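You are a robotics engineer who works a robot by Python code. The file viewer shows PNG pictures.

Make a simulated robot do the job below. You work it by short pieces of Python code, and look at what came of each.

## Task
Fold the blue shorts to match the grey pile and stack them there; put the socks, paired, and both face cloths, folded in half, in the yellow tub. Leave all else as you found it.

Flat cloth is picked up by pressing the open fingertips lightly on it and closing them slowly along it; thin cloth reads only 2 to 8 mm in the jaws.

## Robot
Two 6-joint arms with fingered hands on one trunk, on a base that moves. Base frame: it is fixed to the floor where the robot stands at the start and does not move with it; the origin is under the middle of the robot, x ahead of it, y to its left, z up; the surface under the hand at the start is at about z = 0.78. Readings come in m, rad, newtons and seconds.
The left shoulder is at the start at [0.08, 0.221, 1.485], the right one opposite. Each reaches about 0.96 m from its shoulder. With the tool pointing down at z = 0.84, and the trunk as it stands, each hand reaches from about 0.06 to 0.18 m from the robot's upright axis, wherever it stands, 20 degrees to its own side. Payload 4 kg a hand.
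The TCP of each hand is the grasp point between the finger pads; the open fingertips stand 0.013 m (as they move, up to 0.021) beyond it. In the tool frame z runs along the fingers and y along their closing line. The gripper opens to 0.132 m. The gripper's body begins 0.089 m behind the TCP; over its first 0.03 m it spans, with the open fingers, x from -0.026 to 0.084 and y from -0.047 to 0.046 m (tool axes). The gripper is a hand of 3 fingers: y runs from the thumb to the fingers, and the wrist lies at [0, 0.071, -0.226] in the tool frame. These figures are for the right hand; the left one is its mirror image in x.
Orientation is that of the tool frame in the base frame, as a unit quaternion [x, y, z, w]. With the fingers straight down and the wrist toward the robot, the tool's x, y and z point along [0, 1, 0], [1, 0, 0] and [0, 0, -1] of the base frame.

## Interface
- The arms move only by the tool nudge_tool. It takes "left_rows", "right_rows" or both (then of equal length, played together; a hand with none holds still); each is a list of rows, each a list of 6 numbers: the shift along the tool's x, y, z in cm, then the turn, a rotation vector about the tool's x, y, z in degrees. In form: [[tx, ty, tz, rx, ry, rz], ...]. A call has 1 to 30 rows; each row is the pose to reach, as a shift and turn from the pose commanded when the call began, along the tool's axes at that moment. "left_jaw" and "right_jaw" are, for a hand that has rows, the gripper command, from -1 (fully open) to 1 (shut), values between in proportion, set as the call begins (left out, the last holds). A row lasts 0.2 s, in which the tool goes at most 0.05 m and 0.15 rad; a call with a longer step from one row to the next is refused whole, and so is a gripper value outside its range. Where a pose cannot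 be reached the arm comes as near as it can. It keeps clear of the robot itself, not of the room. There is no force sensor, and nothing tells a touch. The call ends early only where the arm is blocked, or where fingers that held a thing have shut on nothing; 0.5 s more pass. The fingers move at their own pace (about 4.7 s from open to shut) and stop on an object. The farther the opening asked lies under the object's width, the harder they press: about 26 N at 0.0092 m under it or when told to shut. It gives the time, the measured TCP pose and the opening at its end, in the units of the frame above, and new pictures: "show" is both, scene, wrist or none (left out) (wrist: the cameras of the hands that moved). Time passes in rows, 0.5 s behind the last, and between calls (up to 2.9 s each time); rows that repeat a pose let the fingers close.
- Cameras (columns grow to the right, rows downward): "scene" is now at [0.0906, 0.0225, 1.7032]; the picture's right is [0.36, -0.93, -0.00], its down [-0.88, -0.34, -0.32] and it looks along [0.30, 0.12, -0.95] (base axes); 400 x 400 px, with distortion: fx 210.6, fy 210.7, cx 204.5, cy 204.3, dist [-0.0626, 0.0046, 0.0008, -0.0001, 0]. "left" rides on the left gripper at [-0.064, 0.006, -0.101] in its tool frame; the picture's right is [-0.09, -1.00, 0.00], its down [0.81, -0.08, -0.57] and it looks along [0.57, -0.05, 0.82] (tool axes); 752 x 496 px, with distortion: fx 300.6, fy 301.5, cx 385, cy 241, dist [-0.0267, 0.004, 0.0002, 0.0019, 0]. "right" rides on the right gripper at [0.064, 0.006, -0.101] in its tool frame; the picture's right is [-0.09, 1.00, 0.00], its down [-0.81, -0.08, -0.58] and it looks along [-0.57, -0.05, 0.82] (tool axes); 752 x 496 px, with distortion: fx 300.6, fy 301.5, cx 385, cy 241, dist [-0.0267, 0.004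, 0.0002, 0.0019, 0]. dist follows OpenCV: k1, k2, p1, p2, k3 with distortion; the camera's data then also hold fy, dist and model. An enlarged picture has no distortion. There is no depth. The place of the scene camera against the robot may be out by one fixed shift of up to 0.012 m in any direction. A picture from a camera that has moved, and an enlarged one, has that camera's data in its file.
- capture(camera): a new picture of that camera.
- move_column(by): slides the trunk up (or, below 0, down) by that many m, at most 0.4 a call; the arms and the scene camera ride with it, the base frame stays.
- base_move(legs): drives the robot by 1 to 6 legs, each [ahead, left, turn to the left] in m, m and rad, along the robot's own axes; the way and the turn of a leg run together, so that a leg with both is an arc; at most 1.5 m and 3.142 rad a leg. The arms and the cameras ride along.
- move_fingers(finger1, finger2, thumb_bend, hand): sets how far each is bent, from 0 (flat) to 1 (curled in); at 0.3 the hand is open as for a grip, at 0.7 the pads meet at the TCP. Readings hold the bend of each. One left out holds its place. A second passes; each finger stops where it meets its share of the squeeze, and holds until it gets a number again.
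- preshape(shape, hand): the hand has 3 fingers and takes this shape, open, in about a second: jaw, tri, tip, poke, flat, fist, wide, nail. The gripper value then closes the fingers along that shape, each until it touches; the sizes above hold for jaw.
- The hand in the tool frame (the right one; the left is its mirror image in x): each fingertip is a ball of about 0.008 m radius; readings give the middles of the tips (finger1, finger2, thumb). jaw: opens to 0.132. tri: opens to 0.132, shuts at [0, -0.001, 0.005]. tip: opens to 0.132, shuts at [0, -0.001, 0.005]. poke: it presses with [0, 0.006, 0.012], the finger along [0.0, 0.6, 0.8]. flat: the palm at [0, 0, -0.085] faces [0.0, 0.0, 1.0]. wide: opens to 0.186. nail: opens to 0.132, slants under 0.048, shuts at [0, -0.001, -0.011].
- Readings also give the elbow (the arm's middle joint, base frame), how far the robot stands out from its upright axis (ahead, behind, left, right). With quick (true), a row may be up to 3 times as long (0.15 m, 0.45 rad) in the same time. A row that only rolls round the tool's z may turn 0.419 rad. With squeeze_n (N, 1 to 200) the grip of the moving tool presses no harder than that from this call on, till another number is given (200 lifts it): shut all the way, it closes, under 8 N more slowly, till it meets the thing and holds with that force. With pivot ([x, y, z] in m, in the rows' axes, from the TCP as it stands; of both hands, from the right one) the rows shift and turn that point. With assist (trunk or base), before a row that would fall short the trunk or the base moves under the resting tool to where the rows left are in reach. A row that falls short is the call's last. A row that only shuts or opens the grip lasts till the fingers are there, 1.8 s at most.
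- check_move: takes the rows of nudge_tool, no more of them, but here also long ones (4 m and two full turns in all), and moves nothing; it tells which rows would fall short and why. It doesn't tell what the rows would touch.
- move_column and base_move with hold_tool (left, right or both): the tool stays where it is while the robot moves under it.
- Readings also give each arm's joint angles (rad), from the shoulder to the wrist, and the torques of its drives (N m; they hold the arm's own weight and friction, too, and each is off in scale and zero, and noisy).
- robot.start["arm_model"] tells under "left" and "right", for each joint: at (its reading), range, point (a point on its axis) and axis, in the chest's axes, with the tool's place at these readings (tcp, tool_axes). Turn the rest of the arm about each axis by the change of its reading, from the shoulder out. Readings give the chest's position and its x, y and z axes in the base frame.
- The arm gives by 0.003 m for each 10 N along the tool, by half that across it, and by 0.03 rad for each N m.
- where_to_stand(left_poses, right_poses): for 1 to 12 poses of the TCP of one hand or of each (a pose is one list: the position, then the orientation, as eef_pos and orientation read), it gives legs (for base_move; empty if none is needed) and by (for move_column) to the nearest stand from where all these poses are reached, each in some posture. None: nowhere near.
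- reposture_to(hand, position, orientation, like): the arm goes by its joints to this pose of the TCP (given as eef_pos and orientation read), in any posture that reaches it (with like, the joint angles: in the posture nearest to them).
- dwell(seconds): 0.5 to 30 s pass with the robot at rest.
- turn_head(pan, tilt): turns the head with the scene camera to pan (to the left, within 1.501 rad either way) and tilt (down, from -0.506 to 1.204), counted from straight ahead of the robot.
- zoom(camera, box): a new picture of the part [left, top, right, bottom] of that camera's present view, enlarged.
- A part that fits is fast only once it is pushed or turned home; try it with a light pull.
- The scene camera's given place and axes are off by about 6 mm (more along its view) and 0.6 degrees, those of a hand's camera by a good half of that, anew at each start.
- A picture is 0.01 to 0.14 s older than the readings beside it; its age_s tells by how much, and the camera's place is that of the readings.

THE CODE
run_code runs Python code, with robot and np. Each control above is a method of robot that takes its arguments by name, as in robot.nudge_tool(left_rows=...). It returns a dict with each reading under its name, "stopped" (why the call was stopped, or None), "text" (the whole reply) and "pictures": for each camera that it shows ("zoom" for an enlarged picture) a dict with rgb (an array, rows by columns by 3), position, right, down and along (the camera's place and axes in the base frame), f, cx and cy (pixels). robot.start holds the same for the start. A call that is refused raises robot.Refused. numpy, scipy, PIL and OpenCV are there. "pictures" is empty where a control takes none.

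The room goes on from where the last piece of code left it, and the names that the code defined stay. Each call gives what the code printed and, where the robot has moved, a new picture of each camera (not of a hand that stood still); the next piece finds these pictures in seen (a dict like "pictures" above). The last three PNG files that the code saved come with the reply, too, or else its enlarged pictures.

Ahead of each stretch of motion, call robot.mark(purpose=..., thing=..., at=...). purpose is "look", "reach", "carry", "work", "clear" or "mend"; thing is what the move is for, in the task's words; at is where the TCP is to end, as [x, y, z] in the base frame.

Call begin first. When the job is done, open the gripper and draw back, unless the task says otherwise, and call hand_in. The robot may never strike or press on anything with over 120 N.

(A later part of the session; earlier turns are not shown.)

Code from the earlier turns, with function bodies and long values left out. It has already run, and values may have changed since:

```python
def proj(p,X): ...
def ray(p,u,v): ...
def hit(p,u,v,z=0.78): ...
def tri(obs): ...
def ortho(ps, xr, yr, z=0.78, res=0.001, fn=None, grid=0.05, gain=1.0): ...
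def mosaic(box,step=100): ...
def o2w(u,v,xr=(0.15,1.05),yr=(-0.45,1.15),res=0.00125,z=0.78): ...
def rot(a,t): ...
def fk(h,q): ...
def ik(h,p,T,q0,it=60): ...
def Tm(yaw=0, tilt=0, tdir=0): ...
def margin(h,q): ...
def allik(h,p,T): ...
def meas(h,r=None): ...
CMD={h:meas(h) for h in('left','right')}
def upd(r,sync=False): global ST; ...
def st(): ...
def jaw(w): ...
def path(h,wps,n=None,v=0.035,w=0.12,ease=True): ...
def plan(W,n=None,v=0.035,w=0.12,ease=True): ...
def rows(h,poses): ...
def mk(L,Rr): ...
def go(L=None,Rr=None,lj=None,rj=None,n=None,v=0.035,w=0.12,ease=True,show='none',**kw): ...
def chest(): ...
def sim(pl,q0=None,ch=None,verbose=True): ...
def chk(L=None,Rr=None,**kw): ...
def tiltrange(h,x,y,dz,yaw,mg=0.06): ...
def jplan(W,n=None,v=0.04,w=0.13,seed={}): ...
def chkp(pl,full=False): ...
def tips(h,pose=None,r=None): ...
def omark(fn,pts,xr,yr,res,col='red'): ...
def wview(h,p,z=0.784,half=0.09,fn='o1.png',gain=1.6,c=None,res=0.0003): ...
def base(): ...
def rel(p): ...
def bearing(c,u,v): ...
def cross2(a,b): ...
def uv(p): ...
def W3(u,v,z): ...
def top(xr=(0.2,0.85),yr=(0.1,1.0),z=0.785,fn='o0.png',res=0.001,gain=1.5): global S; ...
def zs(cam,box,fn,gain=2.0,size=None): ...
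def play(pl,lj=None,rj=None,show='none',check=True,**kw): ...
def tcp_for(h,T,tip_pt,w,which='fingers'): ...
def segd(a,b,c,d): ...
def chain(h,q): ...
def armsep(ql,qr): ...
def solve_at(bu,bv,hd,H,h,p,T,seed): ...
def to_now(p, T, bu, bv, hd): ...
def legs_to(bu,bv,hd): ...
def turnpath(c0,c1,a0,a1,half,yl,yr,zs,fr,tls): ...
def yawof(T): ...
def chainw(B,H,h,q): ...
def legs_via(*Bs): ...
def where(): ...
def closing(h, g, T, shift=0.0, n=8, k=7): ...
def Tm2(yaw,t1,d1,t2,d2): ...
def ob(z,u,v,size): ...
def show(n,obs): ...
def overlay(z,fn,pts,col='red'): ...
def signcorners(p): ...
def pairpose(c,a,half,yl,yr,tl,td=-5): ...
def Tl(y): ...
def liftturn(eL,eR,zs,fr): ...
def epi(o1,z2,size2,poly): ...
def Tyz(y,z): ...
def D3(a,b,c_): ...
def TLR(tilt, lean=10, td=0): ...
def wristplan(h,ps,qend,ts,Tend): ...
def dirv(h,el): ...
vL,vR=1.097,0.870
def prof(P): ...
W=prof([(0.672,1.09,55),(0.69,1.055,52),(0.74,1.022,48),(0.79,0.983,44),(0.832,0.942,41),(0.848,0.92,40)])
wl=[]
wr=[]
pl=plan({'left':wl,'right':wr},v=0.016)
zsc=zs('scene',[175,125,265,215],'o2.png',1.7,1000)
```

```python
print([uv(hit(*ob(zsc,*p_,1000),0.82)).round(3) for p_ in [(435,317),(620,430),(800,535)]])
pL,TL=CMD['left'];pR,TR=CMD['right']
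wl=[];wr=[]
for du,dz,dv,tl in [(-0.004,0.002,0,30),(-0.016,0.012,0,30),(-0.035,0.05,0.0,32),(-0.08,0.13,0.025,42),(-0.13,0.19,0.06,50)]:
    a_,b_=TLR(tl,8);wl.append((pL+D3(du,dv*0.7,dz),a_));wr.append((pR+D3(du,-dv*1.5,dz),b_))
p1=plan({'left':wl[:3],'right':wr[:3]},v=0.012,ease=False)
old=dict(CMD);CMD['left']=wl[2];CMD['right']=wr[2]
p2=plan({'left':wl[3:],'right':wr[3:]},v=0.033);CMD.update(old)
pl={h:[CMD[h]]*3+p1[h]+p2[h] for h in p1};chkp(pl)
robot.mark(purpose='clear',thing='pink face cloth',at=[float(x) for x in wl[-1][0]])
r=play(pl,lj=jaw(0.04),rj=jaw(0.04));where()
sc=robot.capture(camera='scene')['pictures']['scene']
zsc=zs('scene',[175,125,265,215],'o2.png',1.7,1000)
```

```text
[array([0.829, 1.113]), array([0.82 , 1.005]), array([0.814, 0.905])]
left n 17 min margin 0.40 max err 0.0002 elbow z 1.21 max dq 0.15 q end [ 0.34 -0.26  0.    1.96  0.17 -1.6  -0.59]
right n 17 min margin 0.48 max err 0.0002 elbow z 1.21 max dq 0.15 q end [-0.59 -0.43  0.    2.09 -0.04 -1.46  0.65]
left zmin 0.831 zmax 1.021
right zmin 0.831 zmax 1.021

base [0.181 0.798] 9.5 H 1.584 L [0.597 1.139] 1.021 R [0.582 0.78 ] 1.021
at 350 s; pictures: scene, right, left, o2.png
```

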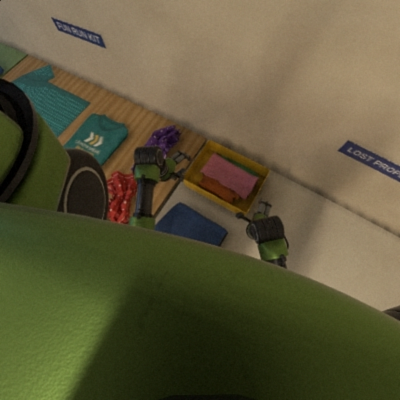

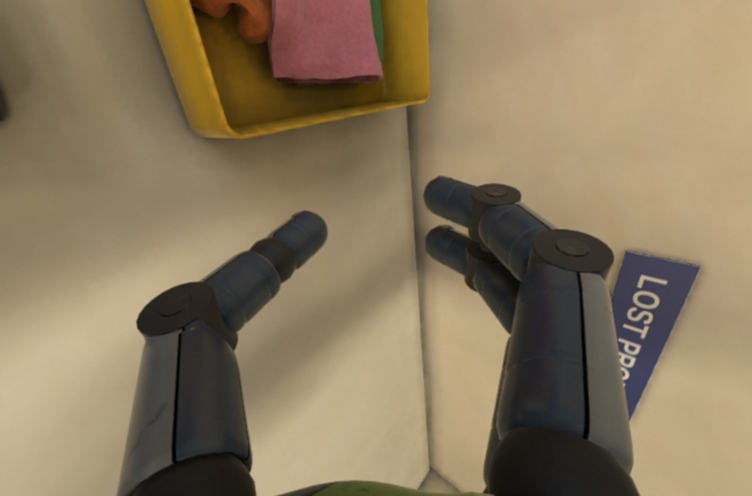

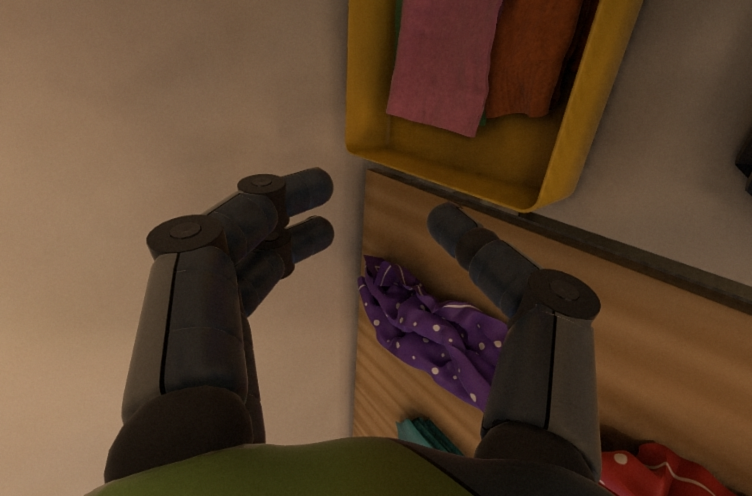

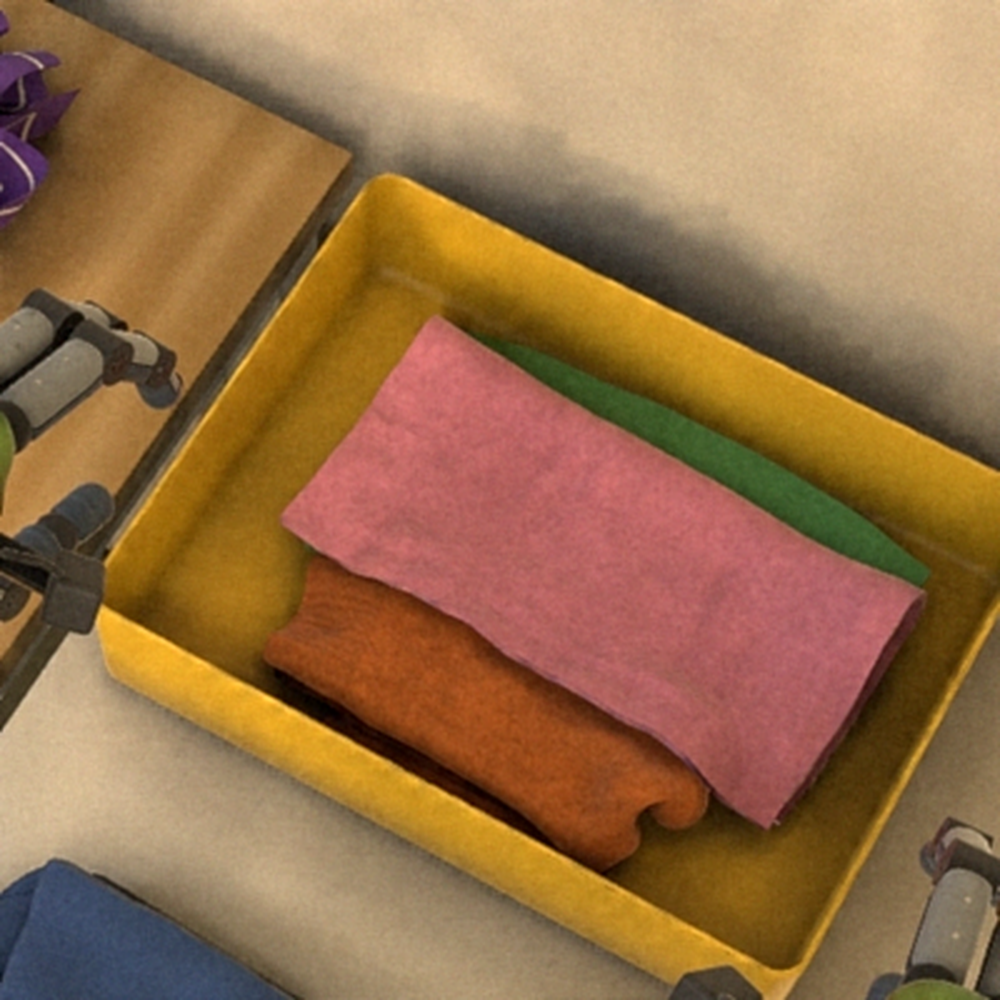

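```python
print('pink corners',[uv(hit(*ob(zsc,*p_,1000),0.812)).round(3) for p_ in [(437,316),(282,519),(768,828),(924,592)]])
a_,b_=TLR(58,8)
pl=plan({'left':[(W3(0.53,1.16,1.09),a_)],'right':[(W3(0.54,0.70,1.08),b_)]},v=0.02);chkp(pl)
robot.mark(purpose='clear',thing='yellow tub',at=[float(x) for x in W3(0.53,1.16,1.09)])
r=play(pl,lj=-1,rj=-1);where()
sc=robot.capture(camera='scene')['pictures']['scene']
z1=zs('scene',[140,130,290,280],'o0.png',1.6,1000)
z2=zs('scene',[0,40,220,260],'o1.png',1.6,1000)
```

```text
pink corners [array([0.834, 1.114]), array([0.699, 1.123]), array([0.677, 0.85 ]), array([0.821, 0.841])]
left n 7 min margin 0.35 max err 0.0001 elbow z 1.21 max dq 0.06 q end [ 0.63 -0.42  0.    2.22  0.29 -1.66 -0.85]
right n 7 min margin 0.21 max err 0.0001 elbow z 1.23 max dq 0.06 q end [-0.48 -0.74  0.    2.35 -0.1  -1.31  0.55]
left zmin 1.026 zmax 1.090
right zmin 1.025 zmax 1.080

base [0.181 0.798] 9.5 H 1.584 L [0.53 1.16] 1.09 R [0.54 0.7 ] 1.08
at 353 s; pictures: scene, right, left, o0.png, o1.png
```

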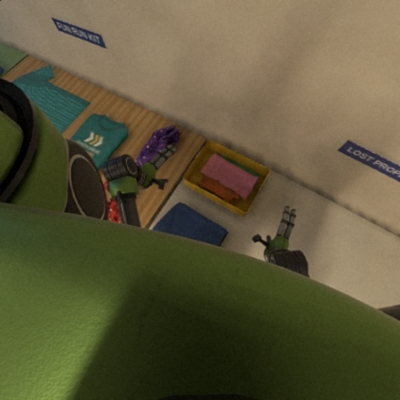

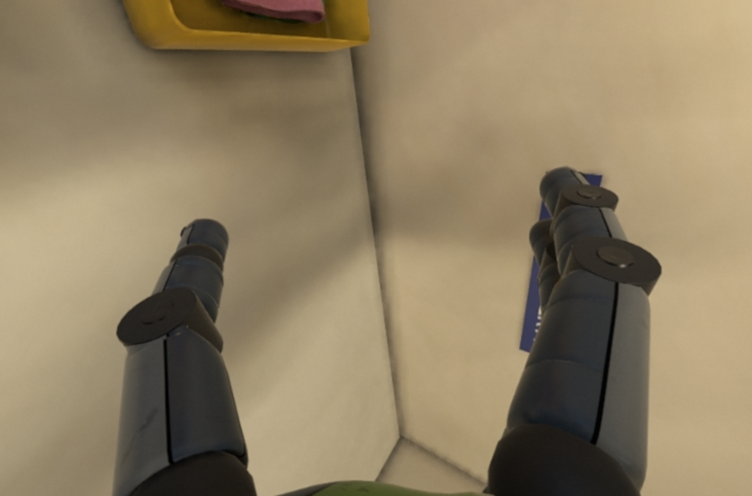

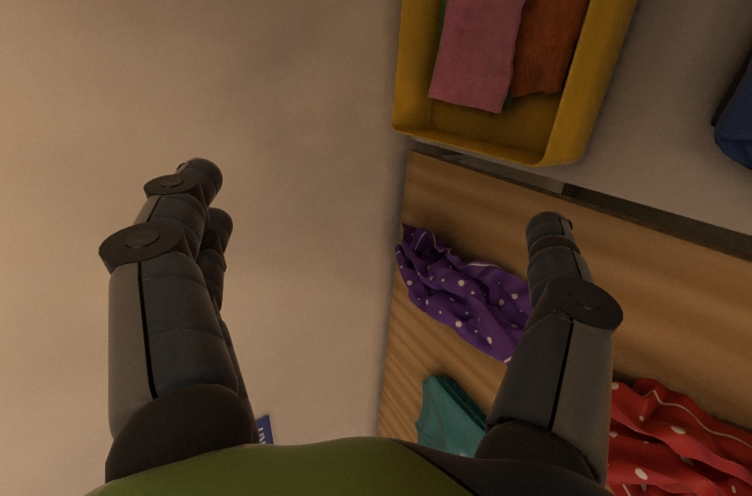

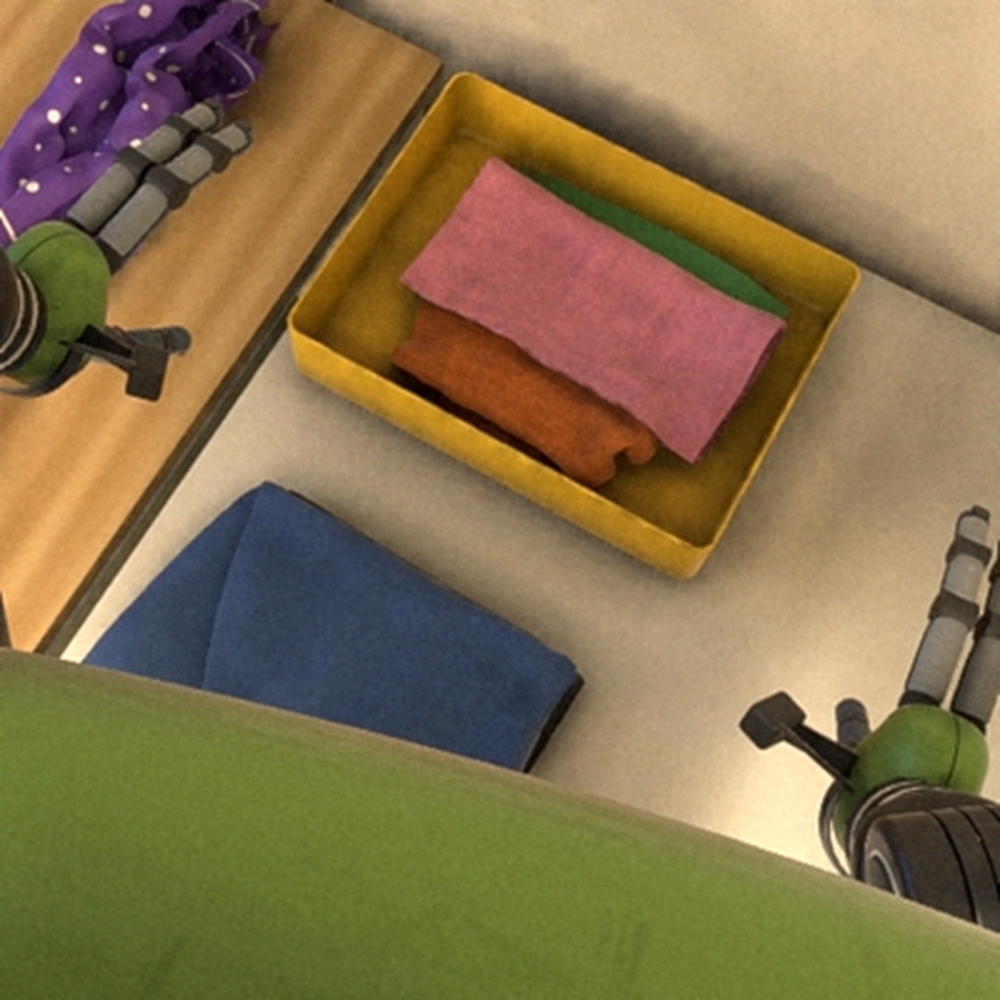

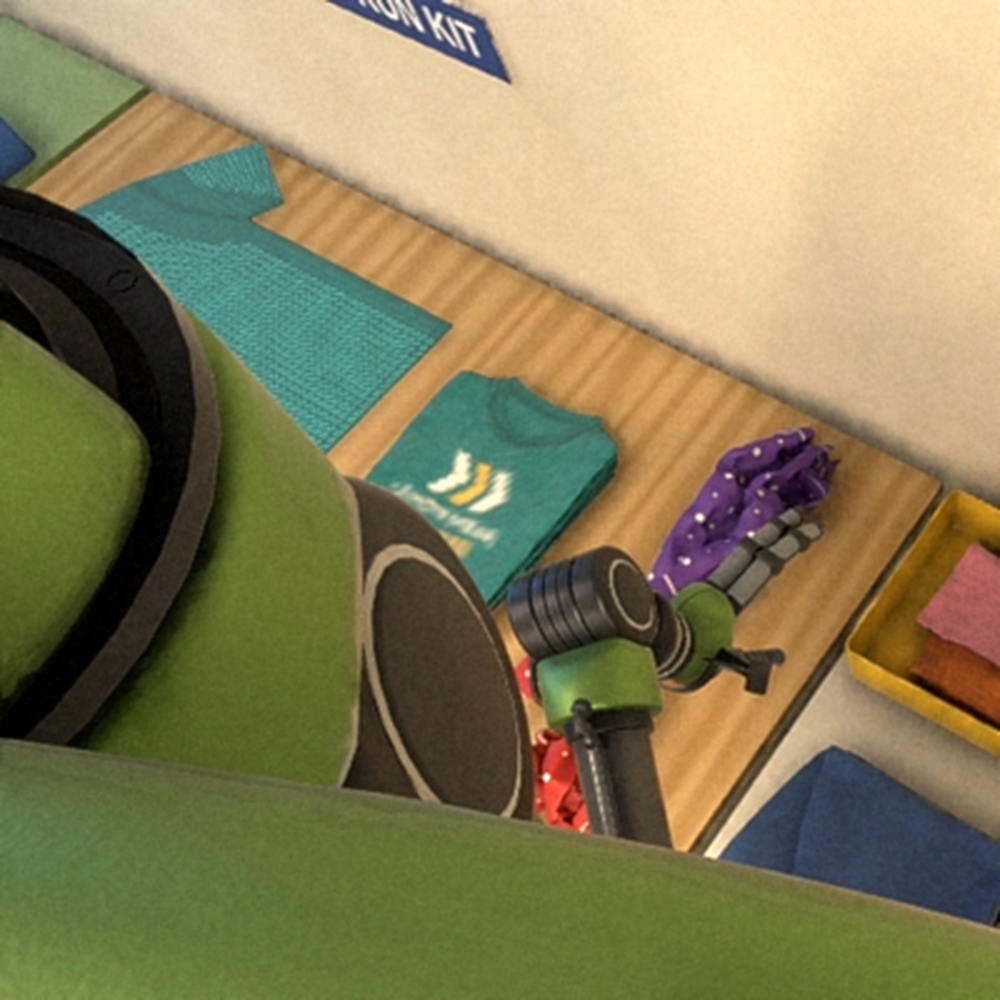

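```python
print([uv(hit(*ob(z1,*p_,1000),0.83)).round(3) for p_ in [(268,483),(575,672),(90,658),(525,768)]])
print([uv(hit(*ob(z1,*p_,1000),0.855)).round(3) for p_ in [(290,325),(460,72),(860,272),(705,550)]])
r=robot.capture(camera='scene');print({k:r[k] for k in r if 'gap' in k})
```

```text
[array([0.494, 1.116]), array([0.485, 0.849]), array([0.317, 1.153]), array([0.408, 0.847])]
[array([0.603, 1.163]), array([0.864, 1.166]), array([0.864, 0.81 ]), array([0.605, 0.812])]
{}
at 353 s; pictures: none, as the robot has not moved
```

Request:
hand_in()

```text
Handed in.
```

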